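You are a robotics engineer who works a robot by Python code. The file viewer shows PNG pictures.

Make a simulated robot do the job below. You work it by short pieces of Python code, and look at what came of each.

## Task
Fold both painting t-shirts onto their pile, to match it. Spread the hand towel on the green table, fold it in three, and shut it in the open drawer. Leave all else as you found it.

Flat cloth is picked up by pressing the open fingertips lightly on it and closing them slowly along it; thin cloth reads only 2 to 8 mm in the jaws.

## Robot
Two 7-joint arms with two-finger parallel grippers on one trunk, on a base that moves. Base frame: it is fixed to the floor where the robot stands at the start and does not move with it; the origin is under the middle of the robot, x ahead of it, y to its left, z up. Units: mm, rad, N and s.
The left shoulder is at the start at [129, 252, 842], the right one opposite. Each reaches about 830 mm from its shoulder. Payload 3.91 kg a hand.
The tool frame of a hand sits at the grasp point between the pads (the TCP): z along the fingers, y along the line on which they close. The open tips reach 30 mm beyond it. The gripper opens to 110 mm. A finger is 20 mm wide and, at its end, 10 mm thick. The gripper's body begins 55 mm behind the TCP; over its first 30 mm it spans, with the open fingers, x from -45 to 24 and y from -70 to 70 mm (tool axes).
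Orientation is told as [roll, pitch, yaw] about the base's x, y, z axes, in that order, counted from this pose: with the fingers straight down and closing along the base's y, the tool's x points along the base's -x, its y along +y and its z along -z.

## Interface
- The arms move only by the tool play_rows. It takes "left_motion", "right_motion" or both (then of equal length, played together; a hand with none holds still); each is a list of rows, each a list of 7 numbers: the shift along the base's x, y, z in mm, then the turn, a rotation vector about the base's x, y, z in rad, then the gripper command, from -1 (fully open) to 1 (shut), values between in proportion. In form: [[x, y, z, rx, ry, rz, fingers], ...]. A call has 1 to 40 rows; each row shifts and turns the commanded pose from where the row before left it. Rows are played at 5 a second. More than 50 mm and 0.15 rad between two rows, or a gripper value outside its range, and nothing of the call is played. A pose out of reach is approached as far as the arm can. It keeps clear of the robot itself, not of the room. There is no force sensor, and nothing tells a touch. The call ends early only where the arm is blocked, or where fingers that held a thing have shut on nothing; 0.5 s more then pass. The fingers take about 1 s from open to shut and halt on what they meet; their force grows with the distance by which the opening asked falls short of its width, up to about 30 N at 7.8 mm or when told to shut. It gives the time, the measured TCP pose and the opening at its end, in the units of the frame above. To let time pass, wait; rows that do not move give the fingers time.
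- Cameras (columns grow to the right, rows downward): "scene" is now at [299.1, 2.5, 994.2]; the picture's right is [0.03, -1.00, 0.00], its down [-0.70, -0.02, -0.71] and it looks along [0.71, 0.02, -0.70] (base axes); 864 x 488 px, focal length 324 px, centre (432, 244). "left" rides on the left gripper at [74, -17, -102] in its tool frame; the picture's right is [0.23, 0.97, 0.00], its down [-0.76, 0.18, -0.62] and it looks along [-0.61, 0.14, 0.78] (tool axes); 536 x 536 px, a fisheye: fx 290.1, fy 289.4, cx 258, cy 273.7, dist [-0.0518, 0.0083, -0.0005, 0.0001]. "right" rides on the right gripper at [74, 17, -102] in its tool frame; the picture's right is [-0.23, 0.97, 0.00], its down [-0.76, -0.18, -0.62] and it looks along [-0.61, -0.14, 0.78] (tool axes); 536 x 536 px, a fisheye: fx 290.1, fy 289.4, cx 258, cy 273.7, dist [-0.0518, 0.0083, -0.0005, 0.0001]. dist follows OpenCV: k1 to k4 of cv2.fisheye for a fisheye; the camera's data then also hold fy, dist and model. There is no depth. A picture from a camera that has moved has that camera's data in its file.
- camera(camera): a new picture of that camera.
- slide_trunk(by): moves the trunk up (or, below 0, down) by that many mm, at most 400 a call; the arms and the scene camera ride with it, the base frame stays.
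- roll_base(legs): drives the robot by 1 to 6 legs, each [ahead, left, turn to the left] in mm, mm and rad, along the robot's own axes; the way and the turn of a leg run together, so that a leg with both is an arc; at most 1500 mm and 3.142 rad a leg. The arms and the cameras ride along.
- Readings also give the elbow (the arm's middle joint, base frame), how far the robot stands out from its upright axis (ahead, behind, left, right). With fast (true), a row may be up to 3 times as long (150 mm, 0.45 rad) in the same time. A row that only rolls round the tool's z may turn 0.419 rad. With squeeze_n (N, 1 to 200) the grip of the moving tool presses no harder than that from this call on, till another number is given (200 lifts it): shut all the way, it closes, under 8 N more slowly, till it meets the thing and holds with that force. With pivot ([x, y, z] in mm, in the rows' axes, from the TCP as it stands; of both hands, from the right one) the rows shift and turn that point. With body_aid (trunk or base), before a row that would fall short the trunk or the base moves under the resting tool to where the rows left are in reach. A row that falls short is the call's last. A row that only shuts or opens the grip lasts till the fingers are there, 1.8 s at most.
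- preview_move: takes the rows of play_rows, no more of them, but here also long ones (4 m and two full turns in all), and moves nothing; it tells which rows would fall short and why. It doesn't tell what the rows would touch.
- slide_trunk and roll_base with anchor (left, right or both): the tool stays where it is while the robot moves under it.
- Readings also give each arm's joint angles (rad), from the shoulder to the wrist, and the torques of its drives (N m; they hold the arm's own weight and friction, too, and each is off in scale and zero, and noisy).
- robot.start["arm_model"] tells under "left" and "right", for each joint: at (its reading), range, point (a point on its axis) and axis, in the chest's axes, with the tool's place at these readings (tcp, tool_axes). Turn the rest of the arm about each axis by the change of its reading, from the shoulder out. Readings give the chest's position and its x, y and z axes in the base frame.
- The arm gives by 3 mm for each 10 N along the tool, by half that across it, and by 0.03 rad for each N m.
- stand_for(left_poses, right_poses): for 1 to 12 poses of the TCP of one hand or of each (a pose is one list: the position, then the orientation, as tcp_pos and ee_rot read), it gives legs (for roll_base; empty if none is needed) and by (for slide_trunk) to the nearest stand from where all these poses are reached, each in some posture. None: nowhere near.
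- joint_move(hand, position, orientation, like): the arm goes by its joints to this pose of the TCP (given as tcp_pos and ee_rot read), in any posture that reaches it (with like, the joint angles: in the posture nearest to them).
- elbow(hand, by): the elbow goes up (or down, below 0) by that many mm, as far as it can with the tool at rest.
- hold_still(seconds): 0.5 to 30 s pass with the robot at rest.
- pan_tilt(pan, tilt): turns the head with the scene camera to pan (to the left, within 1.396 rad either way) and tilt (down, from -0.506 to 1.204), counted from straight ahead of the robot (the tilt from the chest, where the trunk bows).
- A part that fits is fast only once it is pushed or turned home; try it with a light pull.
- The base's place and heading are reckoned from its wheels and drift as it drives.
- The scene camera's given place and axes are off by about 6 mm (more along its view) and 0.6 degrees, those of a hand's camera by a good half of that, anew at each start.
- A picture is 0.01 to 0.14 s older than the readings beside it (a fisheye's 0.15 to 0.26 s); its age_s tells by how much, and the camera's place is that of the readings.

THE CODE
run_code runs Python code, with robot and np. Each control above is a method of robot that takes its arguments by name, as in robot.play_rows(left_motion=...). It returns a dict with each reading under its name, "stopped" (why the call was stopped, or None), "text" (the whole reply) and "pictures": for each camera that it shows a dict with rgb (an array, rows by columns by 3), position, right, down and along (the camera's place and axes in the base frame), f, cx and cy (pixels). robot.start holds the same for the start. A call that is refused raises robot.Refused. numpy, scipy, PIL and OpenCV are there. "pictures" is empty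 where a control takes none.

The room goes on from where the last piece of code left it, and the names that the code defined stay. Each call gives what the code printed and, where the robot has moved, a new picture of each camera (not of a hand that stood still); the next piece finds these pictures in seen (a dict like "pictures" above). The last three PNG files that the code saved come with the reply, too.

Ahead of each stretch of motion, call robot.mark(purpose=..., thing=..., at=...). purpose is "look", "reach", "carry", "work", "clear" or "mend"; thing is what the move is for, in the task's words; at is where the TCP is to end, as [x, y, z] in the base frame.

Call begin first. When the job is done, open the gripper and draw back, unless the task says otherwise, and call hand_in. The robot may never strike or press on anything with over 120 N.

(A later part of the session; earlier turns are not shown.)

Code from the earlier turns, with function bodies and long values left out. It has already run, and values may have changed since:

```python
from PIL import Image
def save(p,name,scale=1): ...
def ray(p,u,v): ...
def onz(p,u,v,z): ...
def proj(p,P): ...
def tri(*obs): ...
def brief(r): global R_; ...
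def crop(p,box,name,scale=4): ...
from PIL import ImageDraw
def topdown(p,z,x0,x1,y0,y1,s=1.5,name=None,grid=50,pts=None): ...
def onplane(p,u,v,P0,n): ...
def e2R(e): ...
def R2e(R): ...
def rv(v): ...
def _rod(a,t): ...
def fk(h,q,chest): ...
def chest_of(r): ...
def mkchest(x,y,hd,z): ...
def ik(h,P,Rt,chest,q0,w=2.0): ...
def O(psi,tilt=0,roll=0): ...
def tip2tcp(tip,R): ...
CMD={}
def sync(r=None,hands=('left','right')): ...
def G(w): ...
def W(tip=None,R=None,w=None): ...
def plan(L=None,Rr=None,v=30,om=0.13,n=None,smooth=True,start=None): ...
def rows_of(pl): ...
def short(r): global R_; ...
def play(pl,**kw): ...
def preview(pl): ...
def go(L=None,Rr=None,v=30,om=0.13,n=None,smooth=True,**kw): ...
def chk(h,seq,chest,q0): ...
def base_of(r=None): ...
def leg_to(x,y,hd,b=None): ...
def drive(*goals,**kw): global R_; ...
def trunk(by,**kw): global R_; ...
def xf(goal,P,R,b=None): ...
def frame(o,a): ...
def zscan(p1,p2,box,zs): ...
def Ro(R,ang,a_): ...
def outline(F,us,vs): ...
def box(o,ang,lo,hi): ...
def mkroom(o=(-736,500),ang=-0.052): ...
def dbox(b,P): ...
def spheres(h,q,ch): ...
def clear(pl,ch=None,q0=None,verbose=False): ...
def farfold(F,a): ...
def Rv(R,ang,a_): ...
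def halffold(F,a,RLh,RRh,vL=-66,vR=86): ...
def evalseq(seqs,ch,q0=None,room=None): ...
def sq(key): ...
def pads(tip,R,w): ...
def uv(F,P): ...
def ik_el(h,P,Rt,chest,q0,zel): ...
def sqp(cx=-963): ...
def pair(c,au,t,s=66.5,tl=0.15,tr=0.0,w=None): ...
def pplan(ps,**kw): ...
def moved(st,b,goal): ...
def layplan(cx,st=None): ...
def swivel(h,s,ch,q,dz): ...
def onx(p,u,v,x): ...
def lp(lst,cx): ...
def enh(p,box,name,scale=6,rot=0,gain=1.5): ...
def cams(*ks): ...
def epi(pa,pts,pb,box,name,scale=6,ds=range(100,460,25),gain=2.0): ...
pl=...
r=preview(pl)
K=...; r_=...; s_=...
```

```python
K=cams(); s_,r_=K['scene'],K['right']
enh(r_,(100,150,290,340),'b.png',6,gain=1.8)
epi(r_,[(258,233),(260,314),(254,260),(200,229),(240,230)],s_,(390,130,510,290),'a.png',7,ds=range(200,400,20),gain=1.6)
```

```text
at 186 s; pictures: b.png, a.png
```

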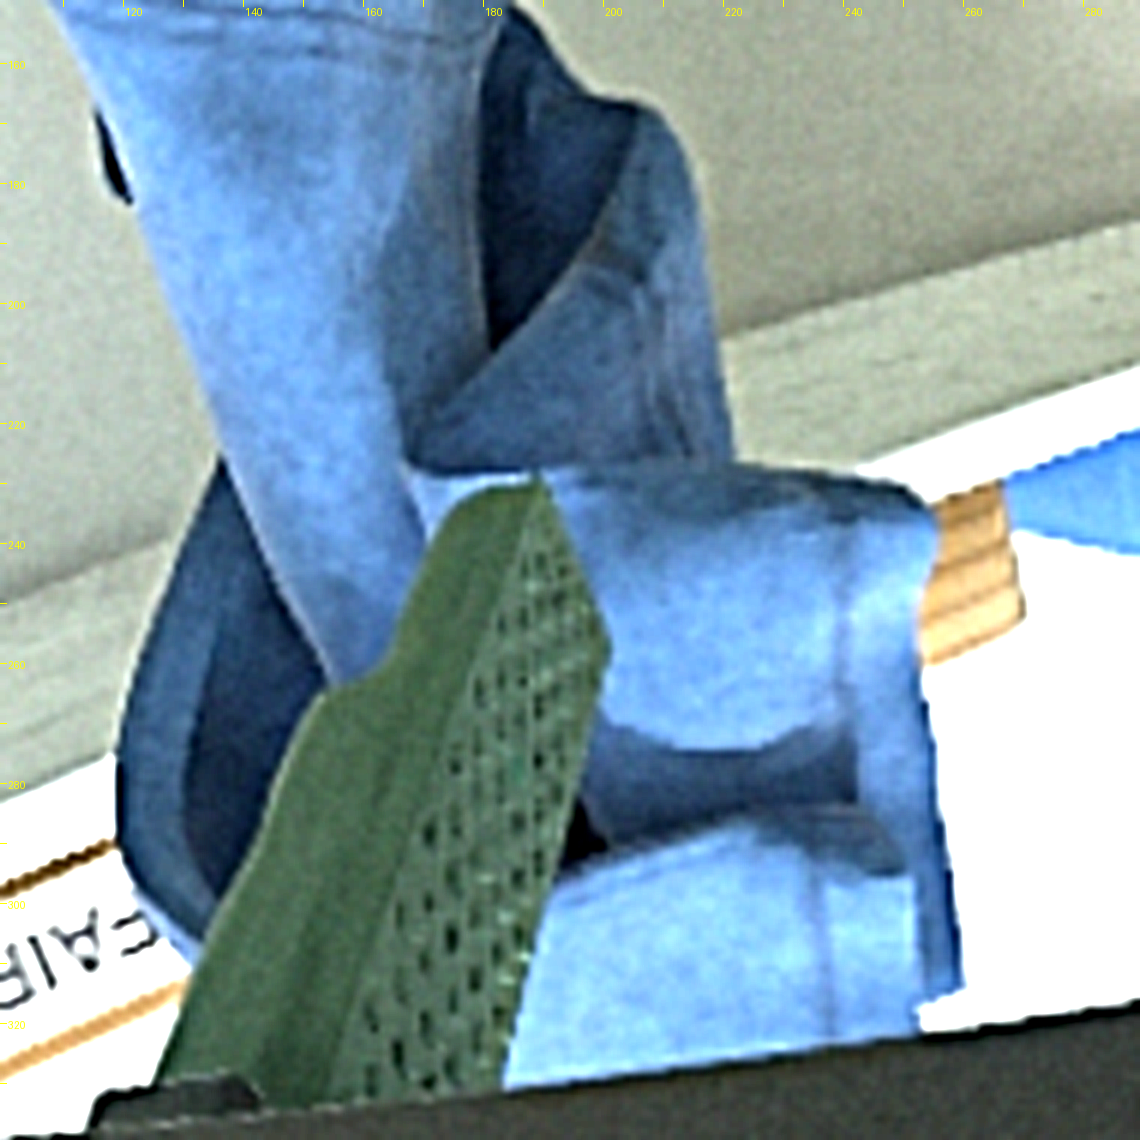

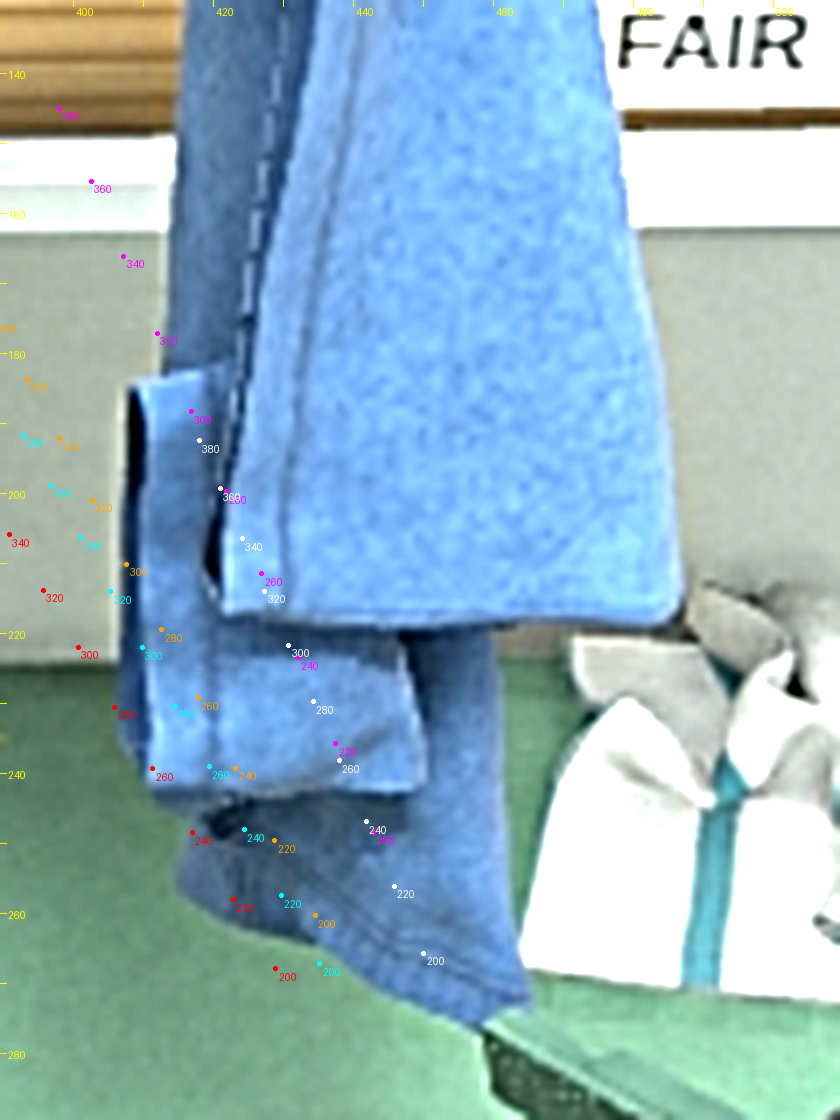

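```python
c=tri((s_,411,242),(r_,255.5,234)); print('corner',c)
print('stitch at seam',tri((s_,420,242),(r_,241,231)))
print('seam right',tri((s_,440,242),(r_,200,228)),tri((s_,450,242),(r_,168,226)))
print('hem top of piece',tri((s_,409,184),(r_,260,314)))
print('hem mid',tri((s_,410,226),(r_,253,258)))
print('panel fold',tri((s_,421,217),(r_,251,296)))
print('panel fold right',tri((s_,487,216),(r_,120,292)))
```

```text
corner (array([-234.6,  604.9, 1057.3]), [2.505024913986289, 2.505024913986285])
stitch at seam (array([-221.7,  609.2, 1051.9]), [0.6222423873941613, 0.6222423873940031])
seam right (array([-189. ,  621. , 1040.1]), [0.5406333111588084, 0.54063331115884]) (array([-167.7,  633.6, 1030.1]), [2.4776991192832734, 2.4776991192833253])
hem top of piece (array([-232.2,  630.3, 1149. ]), [4.063095132426344, 4.063095132426254])
hem mid (array([-233.7,  616.6, 1081.6]), [4.110039100590613, 4.110039100590549])
panel fold (array([-215.7,  601.1, 1109.1]), [4.169050855508687, 4.169050855508818])
panel fold right (array([-105.4,  646.2, 1073.5]), [2.1311493426812538, 2.1311493426812382])
at 186 s; pictures: none, as the robot has not moved
```

```python
def nrm(v): v=np.array(v,float); return v/np.linalg.norm(v)
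def Rzy(z,y):
    z=nrm(z); y=nrm(np.array(y)-z*(z@np.array(y,float))); return np.stack([np.cross(y,z),y,z],1)
cc=np.array([-234,605,1056.]); d_=nrm([0.12,0.98,0.02]); Rg=Rzy(d_,[-0.80,0.17,-0.56])
tipg=cc+30*d_-2*Rg[:,1]
robot.mark(purpose="reach",thing="blue painting t-shirt",at=(tipg-30*d_).tolist())
pl=plan(None,[W(tipg-55*d_,Rg,58)],v=18,om=0.11)
clear(pl); r=preview(pl)
if 'every row is in reach' in r['text']:
    play(pl); K2=cams('scene','right')
    enh(K2['right'],(160,130,340,320),'a.png',5,gain=1.8)
    print(proj(K2['right'],cc),proj(K2['scene'],cc))
```

```text
left ik err 0.0 end q [2.26, 0.23, -1.3, 1.46, 1.05, -1.48, 1.04] elbow [-513.  401. 1331.] {}
right ik err 0.0 end q [0.54, -0.27, -0.77, 1.83, -1.17, -0.99, 0.24] elbow [-80. 162. 903.] {}
arm-arm (193, 'cam', 'body', 7)
preview(9 rows): every row is in reach
t=188.0
  left tip [-200.8  654.9 1325.4] open 3.6 err [-0.9 -0.2  0.3] rot 0.003 elbow [-513.  401. 1331.] q [2.26, 0.23, -1.3, 1.46, 1.06, -1.49, 1.03]
  right tip [-235.2  580.4 1057.3] open 59.4 err [0.3 0.4 0.6] rot 0.005 elbow [-46. 198. 905.] q [0.67, -0.16, -0.88, 1.84, -1.09, -1.14, 0.32] 
  base [-232.5, 36.1, 1.522] chest [-229.3, 62.1, 1211.6] right joints allow a turn about the tool's z of: [0.175, -4.887]
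[263.  206.8] [412.6 241.6]
at 188 s; pictures: scene, right, a.png
```

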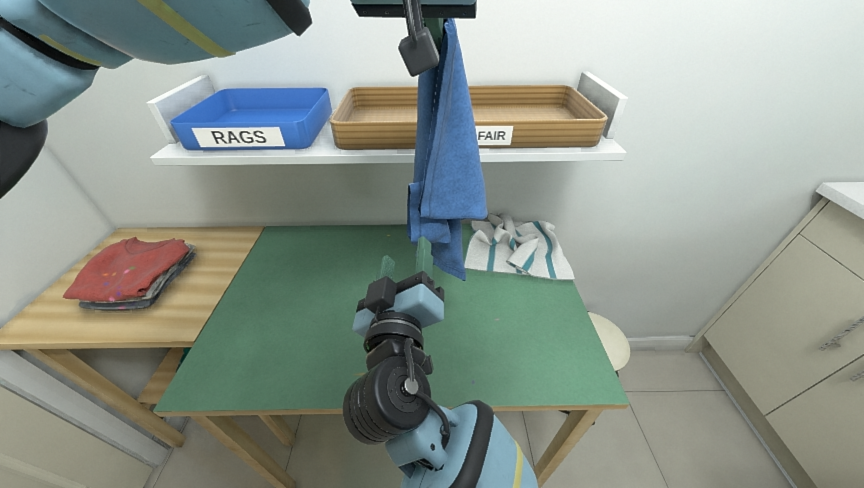

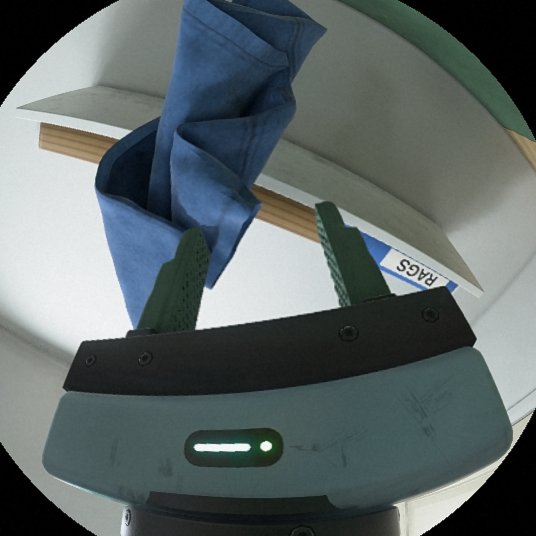

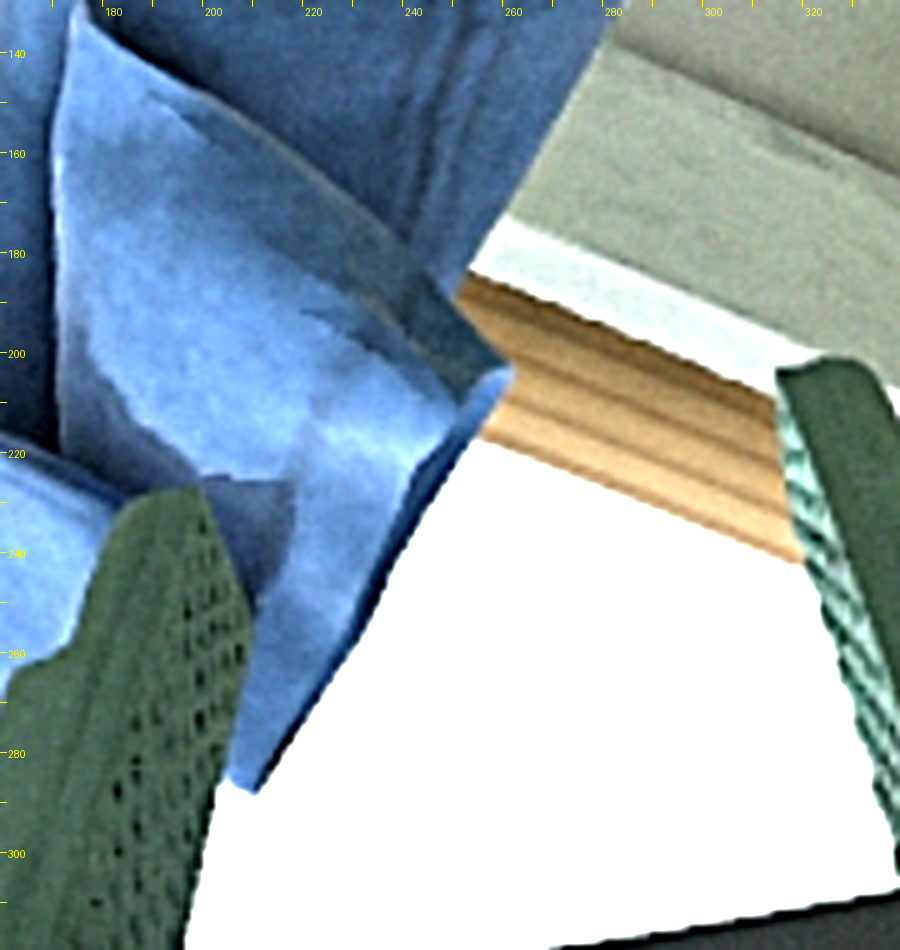

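```python
print(tri((r_,255.5,234),(K2['right'],262,204)))
pl=plan(None,[W(tipg+2*d_+[0,0,-1],Rg),W(w=16),W(w=0),W()],v=14,n=[None,3,1,1],smooth=False)
r=preview(pl)
if 'every row is in reach' in r['text']:
    play(pl); K2=cams('right'); enh(K2['right'],(160,130,340,320),'a.png',5,gain=1.8)
```

```text
(array([-233.5,  609.4, 1057.9]), [1.3811516411726985, 1.3811516411726936])
preview(10 rows): every row is in reach
t=191.9
  left tip [-201.1  654.7 1325.4] open 3.6 err [-1.1 -0.4  0.3] rot 0.003 elbow [-513.  401. 1331.] q [2.26, 0.23, -1.3, 1.46, 1.06, -1.49, 1.03]
  right tip [-228.1  636.6 1057.3] open 0.0 err [0.4 0.  0.5] rot 0.002 elbow [-48. 230. 922.] q [0.77, -0.18, -0.79, 1.68, -1.03, -1.06, 0.36] 
  base [-232.5, 36.0, 1.522] chest [-229.4, 61.9, 1211.6] right joints allow a turn about the tool's z of: [0.175, -4.887]
at 192 s; pictures: scene, right, a.png
```

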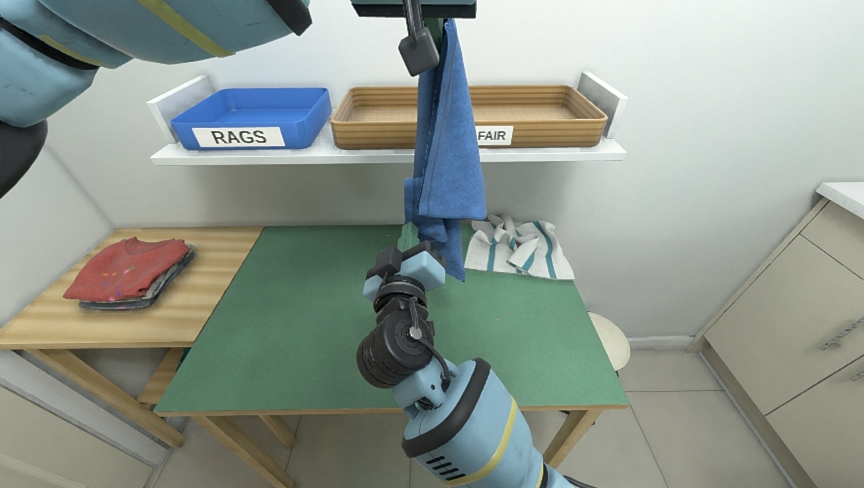

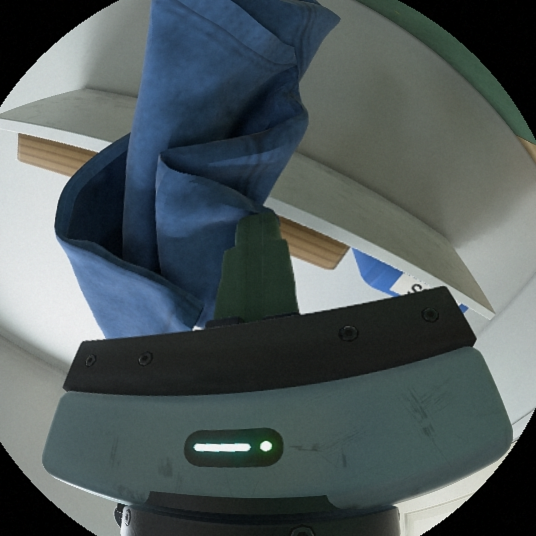

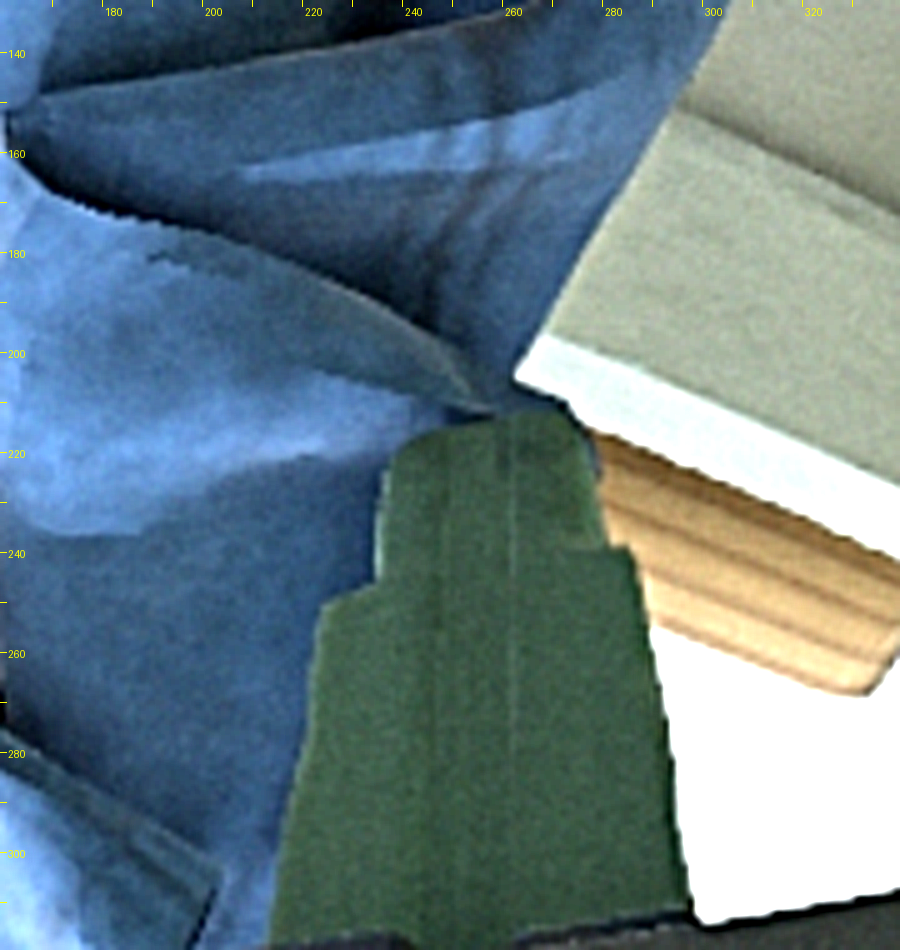

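```python
robot.mark(purpose="mend",thing="blue painting t-shirt",at=(tipg-50*d_).tolist())
go(None,[W(tipg-22*d_-10*Rg[:,1],Rg,84)],n=[5])
robot.hold_still(seconds=0.7)
K3=cams('scene','right'); enh(K3['right'],(130,110,370,330),'a.png',4,gain=1.8); enh(K3['scene'],(380,160,500,290),'b.png',6,gain=1.5)
```

```text
t=193.5
  left tip [-201.   654.6 1325.5] open 3.6 err [-1.  -0.5  0.4] rot 0.003 elbow [-513.  401. 1331.] q [2.27, 0.23, -1.3, 1.46, 1.06, -1.49, 1.03]
  right tip [-223.4  611.3 1062.2] open 84.2 err [-0.1 -0.3 -0.8] rot 0.003 elbow [-42. 217. 913.] q [0.73, -0.15, -0.82, 1.78, -1.03, -1.1, 0.31] 
  base [-232.5, 36.0, 1.522] chest [-229.4, 62.1, 1211.4] right joints allow a turn about the tool's z of: [0.175, -4.887]
at 194 s; pictures: scene, right, a.png, b.png
```

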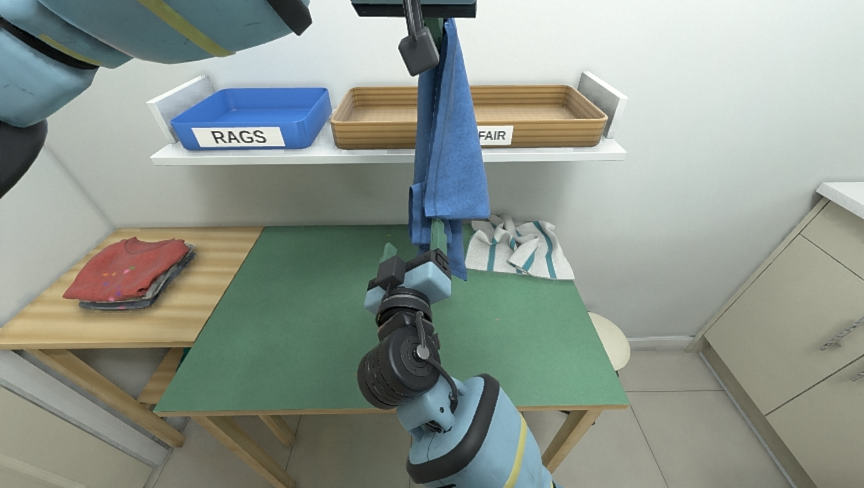

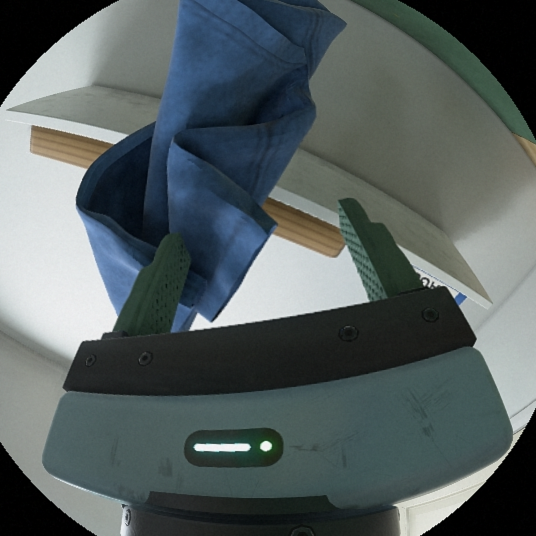

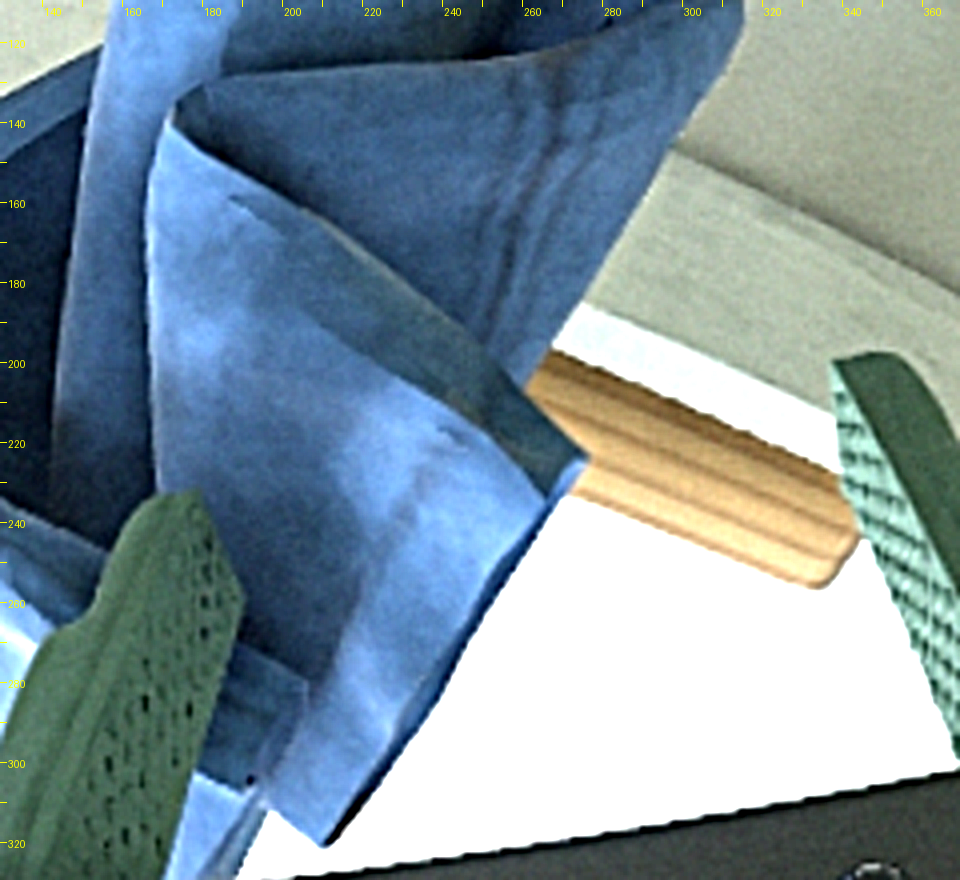

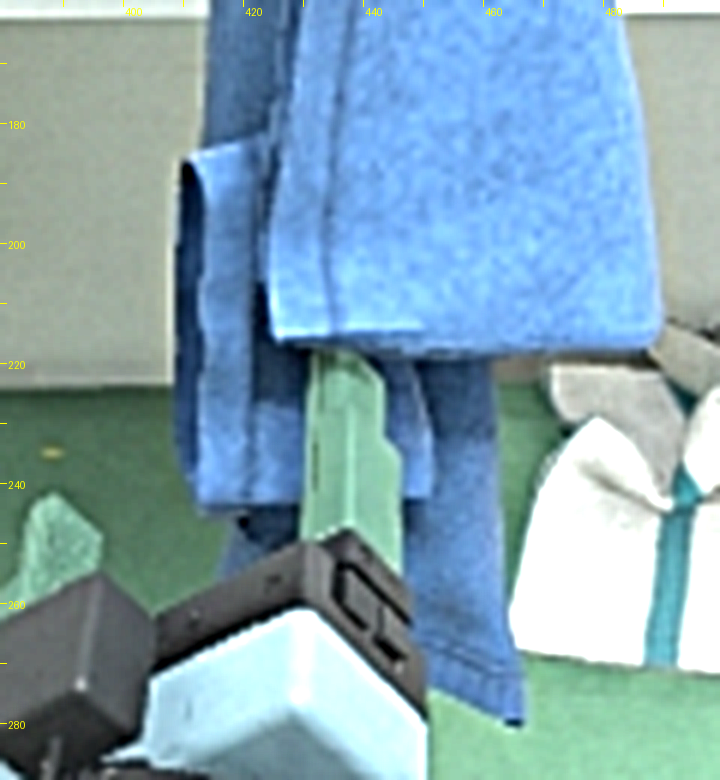

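```python
tl0=np.array([-201,655,1325.]); tl1=np.array([-150,660,1325.])
Cn=tl1+rv([0,0,0.45])@(np.array([-214,603,1109.])-tl0); print(Cn)
Rg=O(1.22,1.78); d_=Rg[:,2]
robot.mark(purpose="reach",thing="blue painting t-shirt",at=(Cn).tolist())
pl=plan([W(),W(tl1,O(1.8,0.95))],[W([-215,565,1075],None,60),W(Cn-55*d_+[0,0,5],Rg,44)],v=14,om=0.06)
clear(pl); r=preview(pl)
if 'every row is in reach' in r['text']:
    play(pl); robot.hold_still(seconds=1.0)
    K=cams('scene','right'); enh(K['right'],(150,110,370,330),'a.png',4,gain=1.8); enh(K['scene'],(410,130,530,290),'b.png',6,gain=1.5)
```

```text
[-139.1  607.5 1109. ]
left ik err 0.0 end q [2.36, -0.17, -1.41, 0.97, 0.96, -1.7, 1.29] elbow [-380.  376. 1352.] {}
right ik err 0.0 end q [0.6, -0.13, -0.81, 1.94, -1.38, -1.15, 0.95] elbow [-37. 178. 895.] {}
arm-arm (180, 'cam', 'body', 3)
preview(15 rows): every row is in reach
t=198.2
  left tip [-150.6  659.1 1324.5] open 3.6 err [-0.6 -0.9 -0.5] rot 0.002 elbow [-382.  376. 1352.] q [2.36, -0.17, -1.42, 0.98, 0.96, -1.7, 1.29]
  right tip [-157.4  557.  1102.2] open 43.9 err [ 0.2  0.1 -0.3] rot 0.002 elbow [-40. 175. 895.] q [0.58, -0.14, -0.8, 1.94, -1.4, -1.13, 0.95] 
  base [-232.5, 36.0, 1.522] chest [-229.3, 61.8, 1211.9] left joints allow a turn about the tool's z of: [1.92, -1.745] right joints allow a turn about the tool's z of: [0.349, -4.363]
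at 199 s; pictures: scene, right, left, a.png, b.png
```

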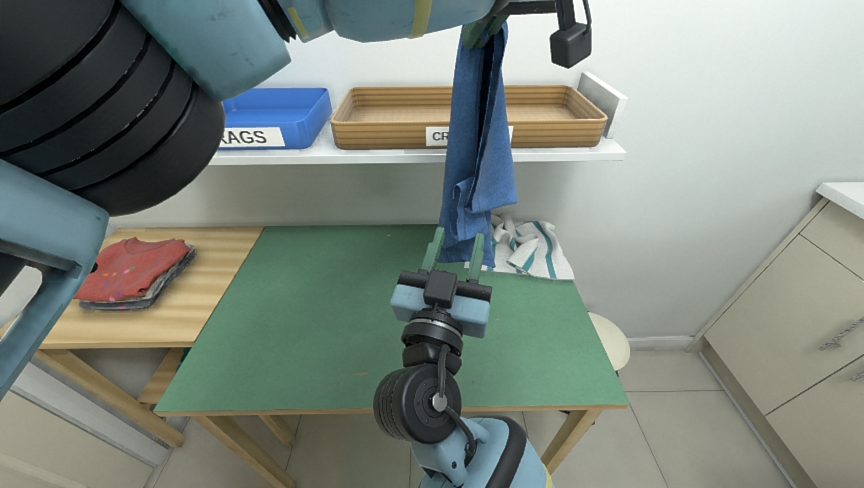

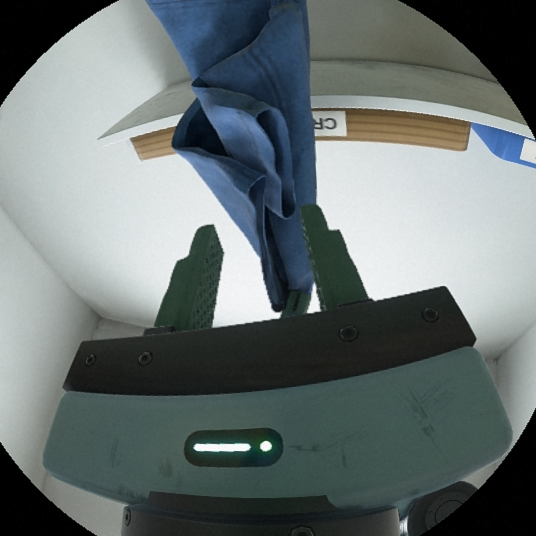

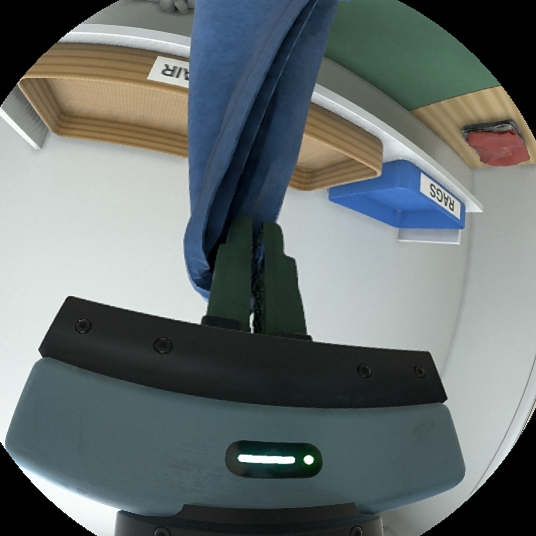

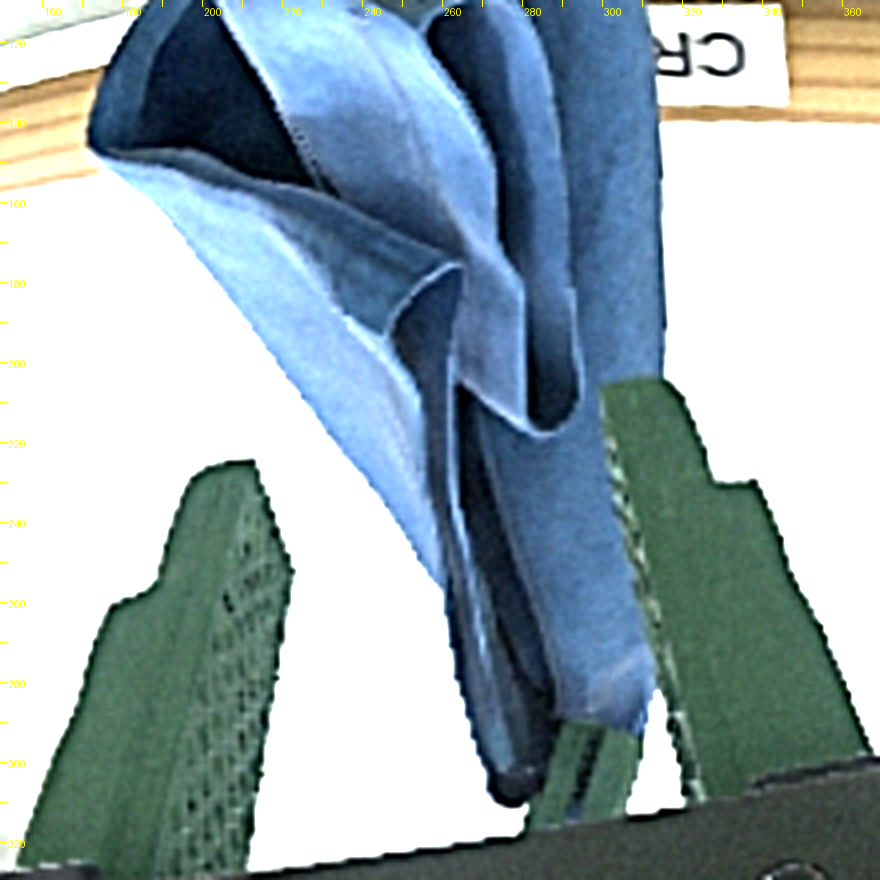

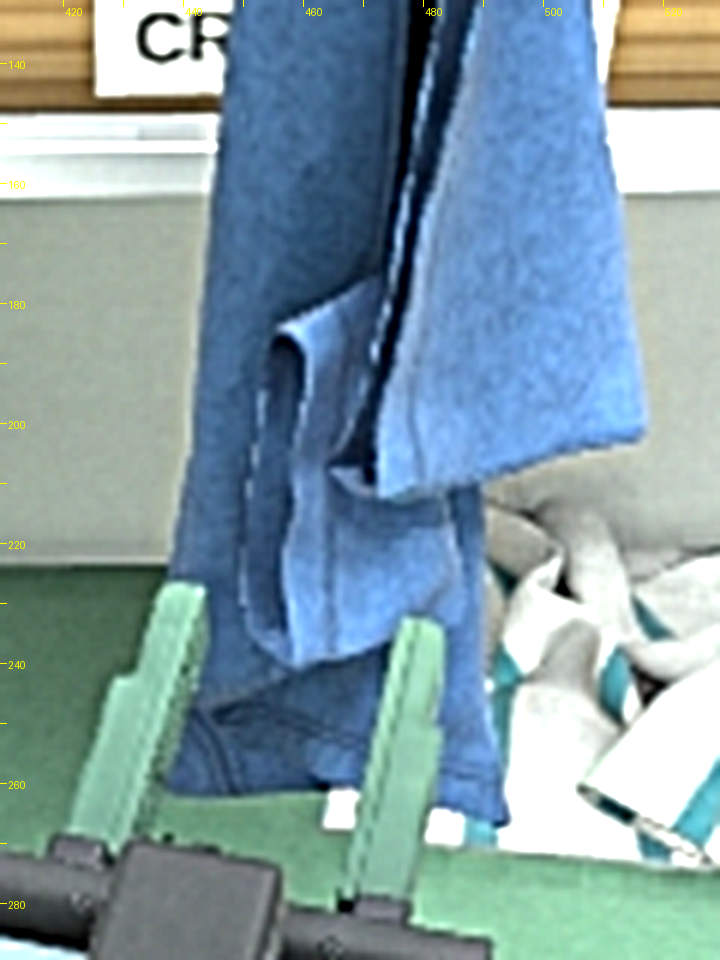

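```python
s_,r_=K['scene'],K['right']; Rg=CMD['right']['R']; tipn=CMD['right']['p']+30*Rg[:,2]
for k,v in {'seam corner':[(s_,465,207),(r_,264,175)],'bulge':[(s_,473,212),(r_,246,193)],'hem up':[(s_,475,175),(r_,257,235)],'back hem up':[(s_,472,180),(r_,262,228)],'cuff top':[(s_,456,185),(r_,286,217)],'cuff near edge':[(s_,459,205),(r_,279,182)],'cuff bottom':[(s_,458,240),(r_,257,118)],'seam far':[(s_,517,202),(r_,172,147)]}.items():
    X,e=tri(*v); print(k,X,np.round(e[0],1),'tool',(X-tipn)@Rg)
```

```text
seam corner [-146.3  619.2 1108.7] 4.8 tool [ 6.9 10.8 62.2]
bulge [-137.4  601.3 1111.4] 4.1 tool [ 1.5 -3.7 49.3]
hem up [-132.9  614.4 1164.7] 8.3 tool [-47.8  -3.4  73.9]
back hem up [-137.6  615.  1157. ] 7.1 tool [-40.5   1.2  71.2]
cuff top [-159.1  618.7 1147.6] 7.9 tool [-32.1  22.6  65.5]
cuff near edge [-156.3  617.8 1114. ] 4.5 tool [ 0.8 19.7 58.7]
cuff bottom [-157.7  601.5 1057.8] 3.6 tool [52.5 15.4 31.5]
seam far [ -53.9  651.6 1092.3] 5.3 tool [ 35.9 -64.9 119.7]
at 199 s; pictures: none, as the robot has not moved
```

```python
def onray(pa,ua,va,pb,ub,vb):
    X,_=tri((pa,ua,va),(pb,ub,vb)); d=ray(pa,ua,va); o=np.array(pa['position']); return o+d*((X-o)@d)
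Pb=onray(r_,262,200,s_,469,197); Pf=onray(r_,253,208,s_,474,198); Pc=onray(r_,279,200,s_,459,195); P0=onray(r_,264,175,s_,465,207)
for P in (P0,Pb,Pf,Pc): print(P,(P-tipn)@Rg)
Rg2=O(1.0,1.78); d_=Rg2[:,2]; yl=Rg2[:,1]
mid=(Pb+Pc)/2; print('gap',(Pc-Pb)@yl)
wop=40
tipe=mid-yl*(5+wop/2); tipe=tipe+Rg2[:,0]*((P0-tipe)@Rg2[:,0]-22)   # jaw centre level with the hem edge
pl=plan(None,[W(tipe-22*d_,Rg2,wop)],v=10,om=0.06)
clear(pl); r=preview(pl); preview(plan(None,[W(tipe+28*d_,Rg2,wop)]))
if 'every row is in reach' in r['text']:
    play(pl); robot.hold_still(seconds=0.5); K4=cams('scene','right')
    box_=(190,150,350,310); enh(K4['right'],box_,'a.png',6,gain=1.8); im=Image.open('a.png'); d=ImageDraw.Draw(im)
    for dep,col in ((0,'red'),(25,'orange')):
        for yy in (wop/2,wop/2+10,-wop/2):
            for xx in (-10,10):
                q=proj(K4['right'],tipe+dep*d_+yy*yl+xx*Rg2[:,0]); x=(q[0]-box_[0]+.5)*6;y=(q[1]-box_[1]+.5)*6; d.ellipse([x-4,y-4,x+4,y+4],fill=col)
    im.save('a.png'); enh(K4['scene'],(410,150,530,270),'b.png',7,gain=1.5)
```

```text
[-141.8  617.8 1107.8] [ 7.9  6.1 62.2]
[-136.9  614.1 1127.7] [-12.    0.2  64.7]
[-131.4  607.4 1130. ] [-15.1  -7.3  60.8]
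[-148.9  616.9 1129.7] [-14.2  12.4  63.5]
gap 11.587513903210377
left ik err 0.0 end q [2.36, -0.17, -1.42, 0.98, 0.96, -1.7, 1.3] elbow [-381.  376. 1353.] {}
right ik err 0.0 end q [0.7, -0.25, -0.72, 1.78, -1.51, -1.25, 0.95] elbow [-71. 210. 918.] {}
arm-arm (181, 'cam', 'body', 4)
preview(5 rows): every row is in reach
preview(4 rows): every row is in reach
t=201.4
  left tip [-150.5  659.8 1325.2] open 3.6 err [-0.6 -0.2  0.2] rot 0.004 elbow [-381.  376. 1352.] q [2.36, -0.17, -1.42, 0.98, 0.96, -1.7, 1.29]
  right tip [-133.9  583.9 1124.2] open 40.9 err [-0.2  0.1 -0.9] rot 0.004 elbow [-57. 220. 919.] q [0.74, -0.2, -0.76, 1.78, -1.46, -1.31, 0.96] 
  base [-232.5, 36.0, 1.522] chest [-229.6, 61.9, 1211.8] right joints allow a turn about the tool's z of: [0.175, -4.014]
at 202 s; pictures: scene, right, a.png, b.png
```

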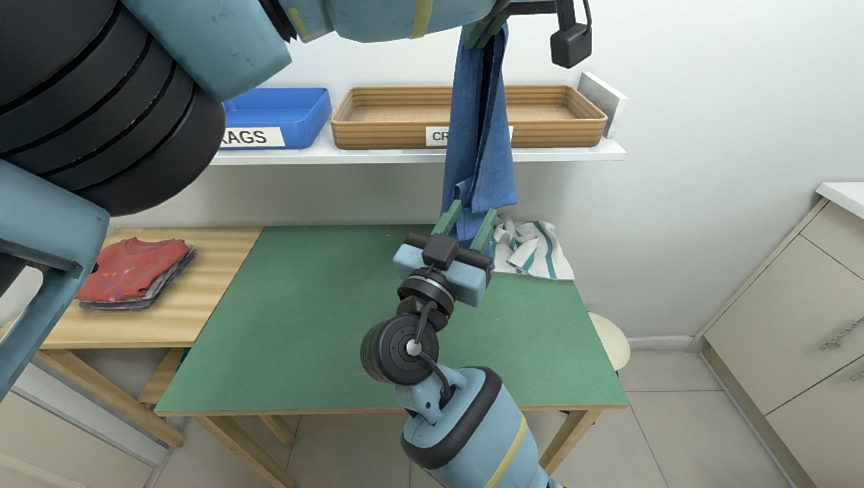

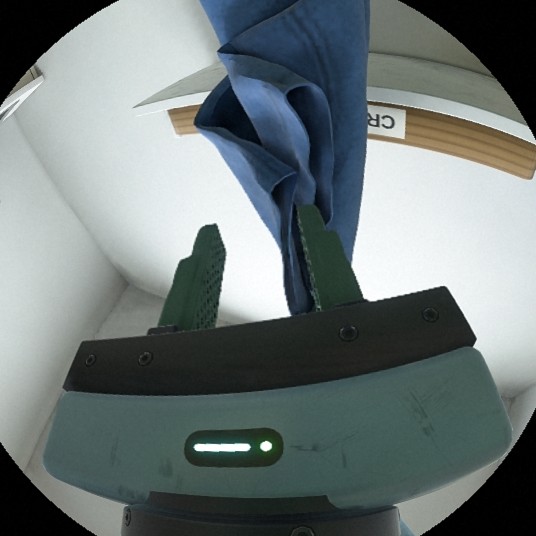

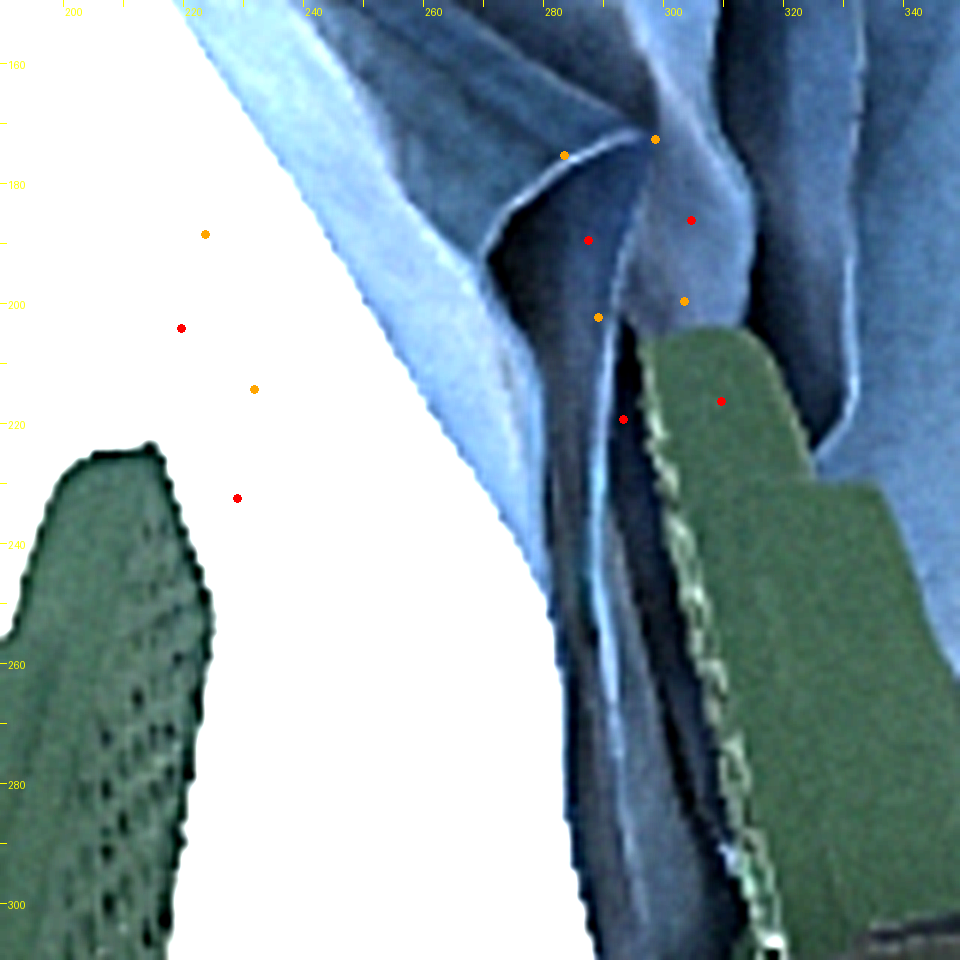

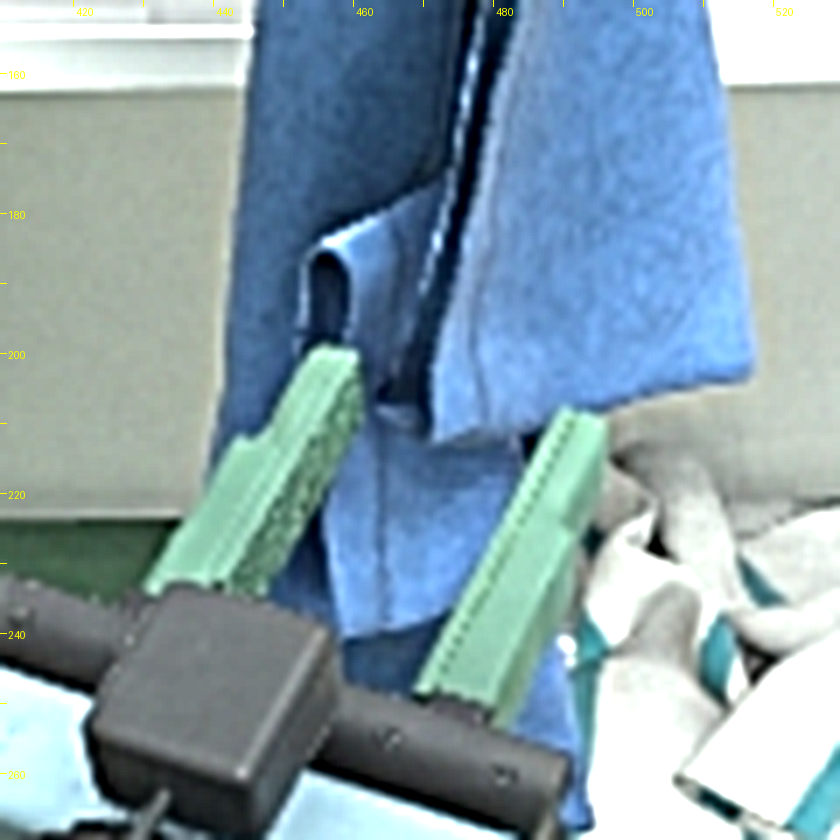

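```python
t2=tipe+3.5*yl-6*Rg2[:,0]
robot.mark(purpose="reach",thing="blue painting t-shirt",at=t2.tolist())
pl=plan(None,[W(t2-14*d_),W(t2+30*d_),W(t2+31*d_+4*yl,w=15),W(t2+31*d_+6*yl,w=0),W()],v=11,n=[1,None,3,1,1],smooth=False)
r=preview(pl)
if 'every row is in reach' in r['text']:
    play(pl); K5=cams('scene','right'); enh(K5['right'],(170,110,350,290),'a.png',5,gain=1.8); enh(K5['scene'],(420,140,540,270),'b.png',6,gain=1.5)
```

```text
preview(10 rows): every row is in reach
t=204.0
  left tip [-150.5  659.7 1325.1] open 3.6 err [-0.6 -0.3  0.1] rot 0.004 elbow [-381.  376. 1352.] q [2.36, -0.17, -1.42, 0.98, 0.96, -1.7, 1.29]
  right tip [-114.2  631.4 1141.9] open 2.6 err [ 0.   0.1 -0.1] rot 0.003 elbow [-55. 252. 938.] q [0.85, -0.21, -0.66, 1.68, -1.39, -1.25, 0.97] 
  base [-232.5, 36.0, 1.522] chest [-229.5, 61.8, 1211.8] right joints allow a turn about the tool's z of: [0.698, -4.363]
at 204 s; pictures: scene, right, a.png, b.png
```

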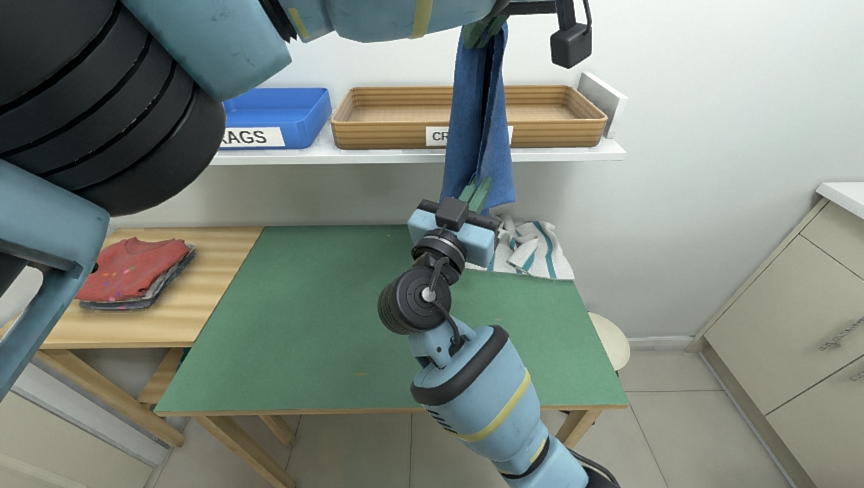

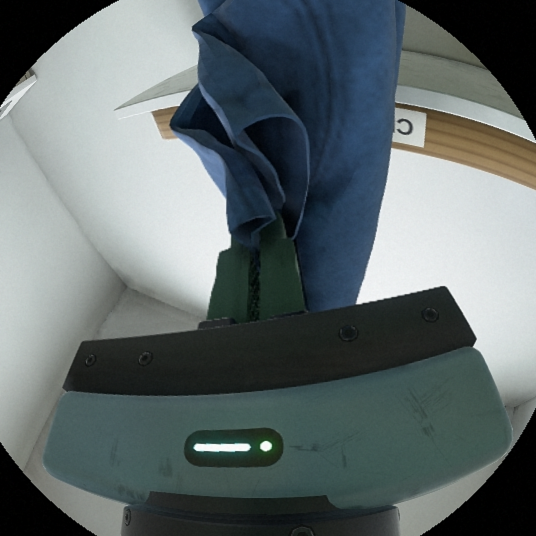

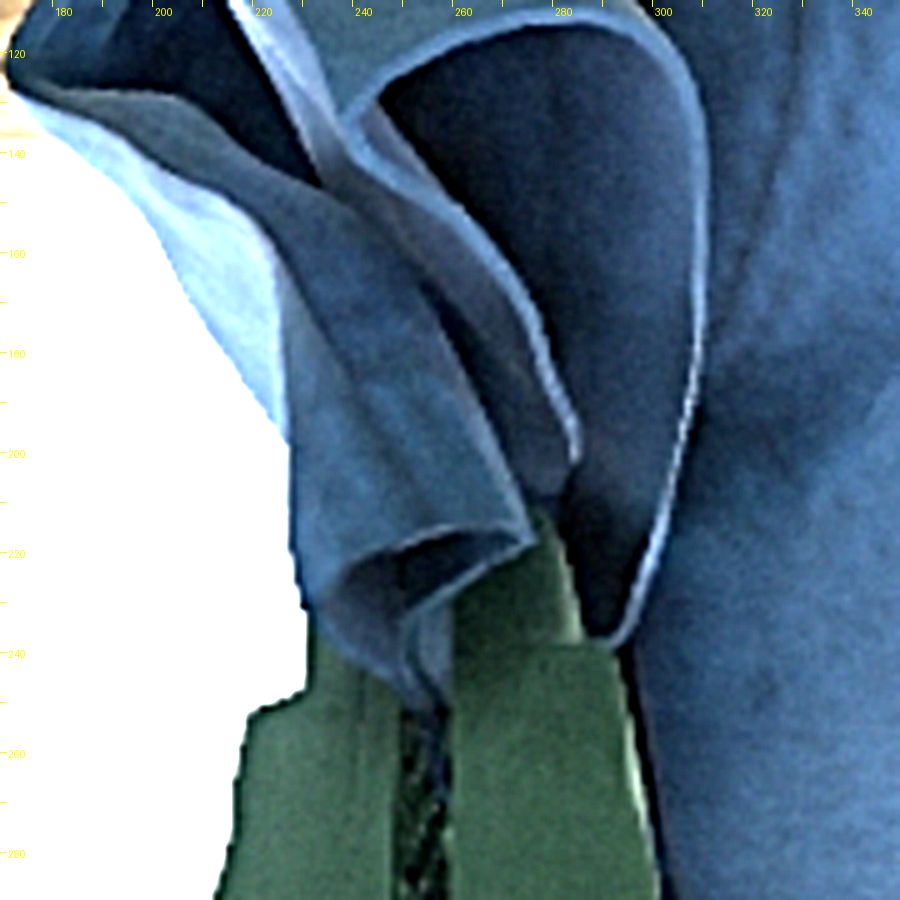

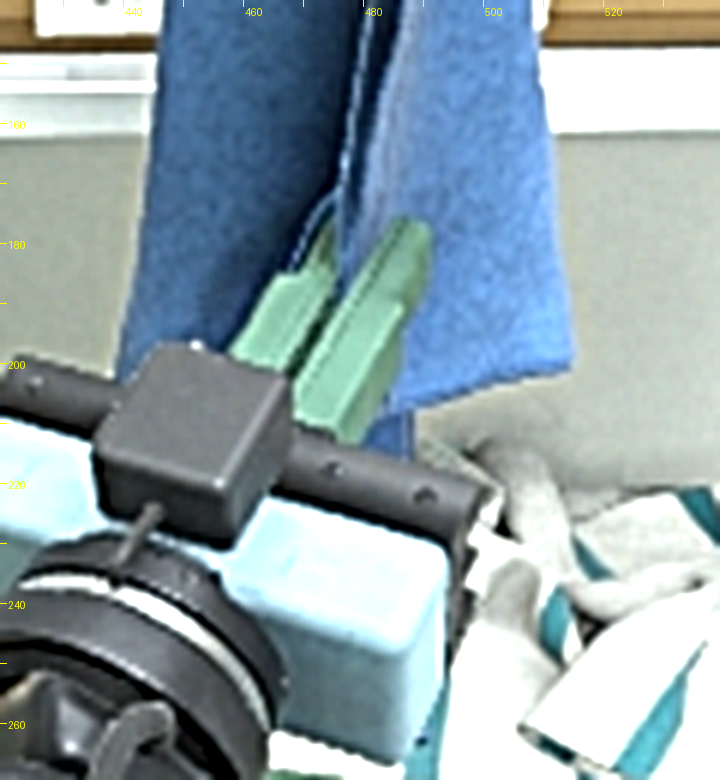

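```python
robot.mark(purpose="work",thing="blue painting t-shirt",at=[-90,570,1270])
pl=plan([W([-240,630,1310],O(1.25,0.9)),W([-320,595,1275],O(0.65,0.8)),W([-355,580,1250],O(0.25,0.7))],
        [W([-75,610,1165],O(1.6,1.45)),W([-75,585,1210],O(2.3,1.05)),W([-90,567,1250],O(2.85,0.7))],v=20,om=0.11)
print([round(np.linalg.norm((a_[0]+30*a_[1][:,2])-(b_[0]+30*b_[1][:,2]))) for a_,b_ in zip(pl['left'],pl['right'])])
clear(pl); r=preview(pl)
if 'every row is in reach' in r['text']:
    play(pl); robot.hold_still(seconds=0.8)
```

```text
[190, 194, 199, 205, 211, 216, 221, 224, 228, 232, 236, 240, 245, 249, 254, 258, 260, 262, 264, 265, 265]
left ik err 0.0 end q [1.96, 0.73, -0.99, 1.55, 1.88, -1.54, -0.34] elbow [-669.  367. 1238.] {}
right ik err 0.0 end q [1.67, 0.31, -0.37, 1.52, 1.41, -1.99, -0.31] elbow [ 129.  382. 1159.] {}
arm-arm (126, 'cam', 'body', 3)
preview(21 rows): every row is in reach
t=209.3
  left tip [-353.8  578.6 1250.4] open 3.6 err [ 1.1 -1.4  0.3] rot 0.005 elbow [-672.  365. 1241.] q [1.97, 0.73, -1.02, 1.56, 1.89, -1.52, -0.34]
  right tip [ -91.9  565.1 1251.3] open 2.6 err [-1.7 -1.6  1.3] rot 0.013 elbow [ 163.  370. 1181.] q [1.74, 0.43, -0.55, 1.52, 1.58, -1.84, -0.3] 
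  base [-232.5, 36.0, 1.522] chest [-229.5, 61.7, 1212.1] left joints allow a turn about the tool's z of: [2.618, -3.491] right joints allow a turn about the tool's z of: [3.316, -2.618]
at 210 s; pictures: scene, right, left
```

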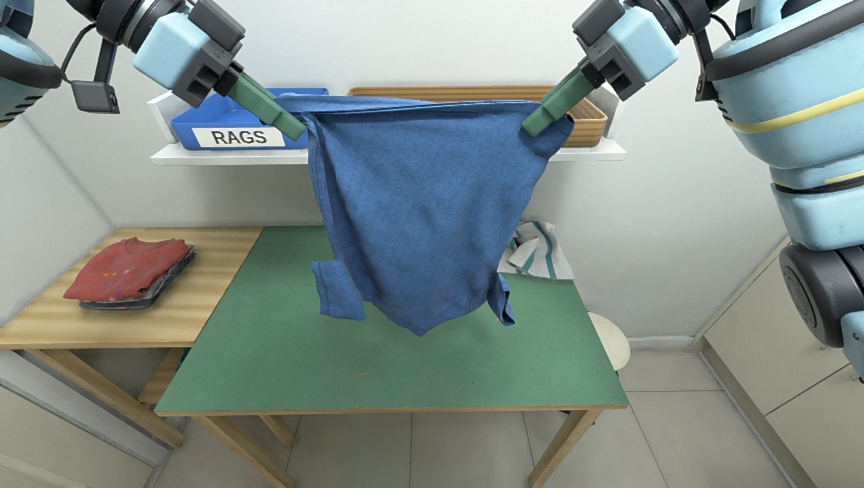

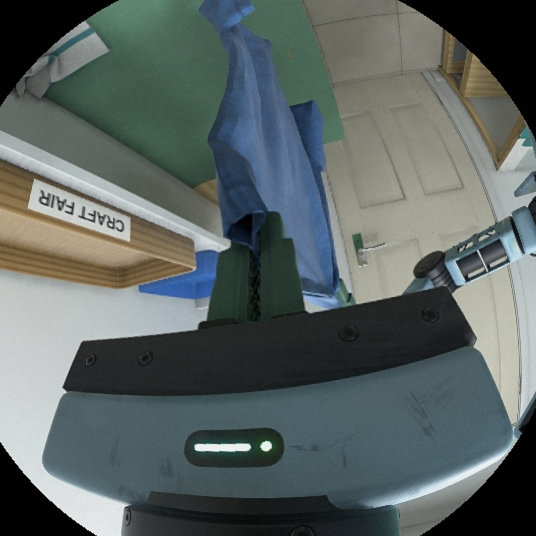

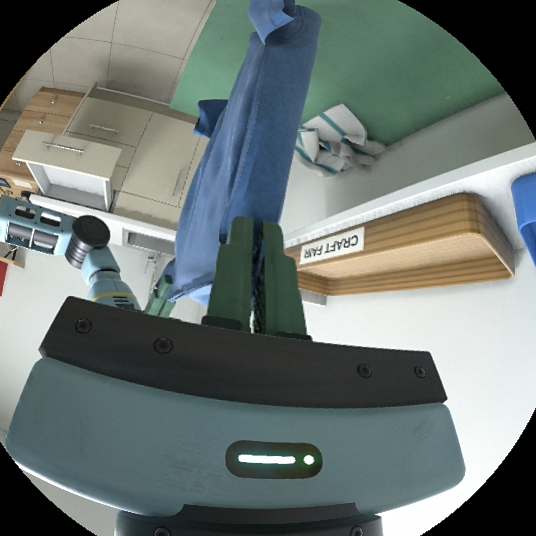

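```python
K=cams(); enh(K['scene'],(230,70,600,350),'a.png',4,gain=1.4); enh(K['left'],(150,0,350,330),'b.png',4,gain=1.4)
```

```text
at 212 s; pictures: a.png, b.png
```

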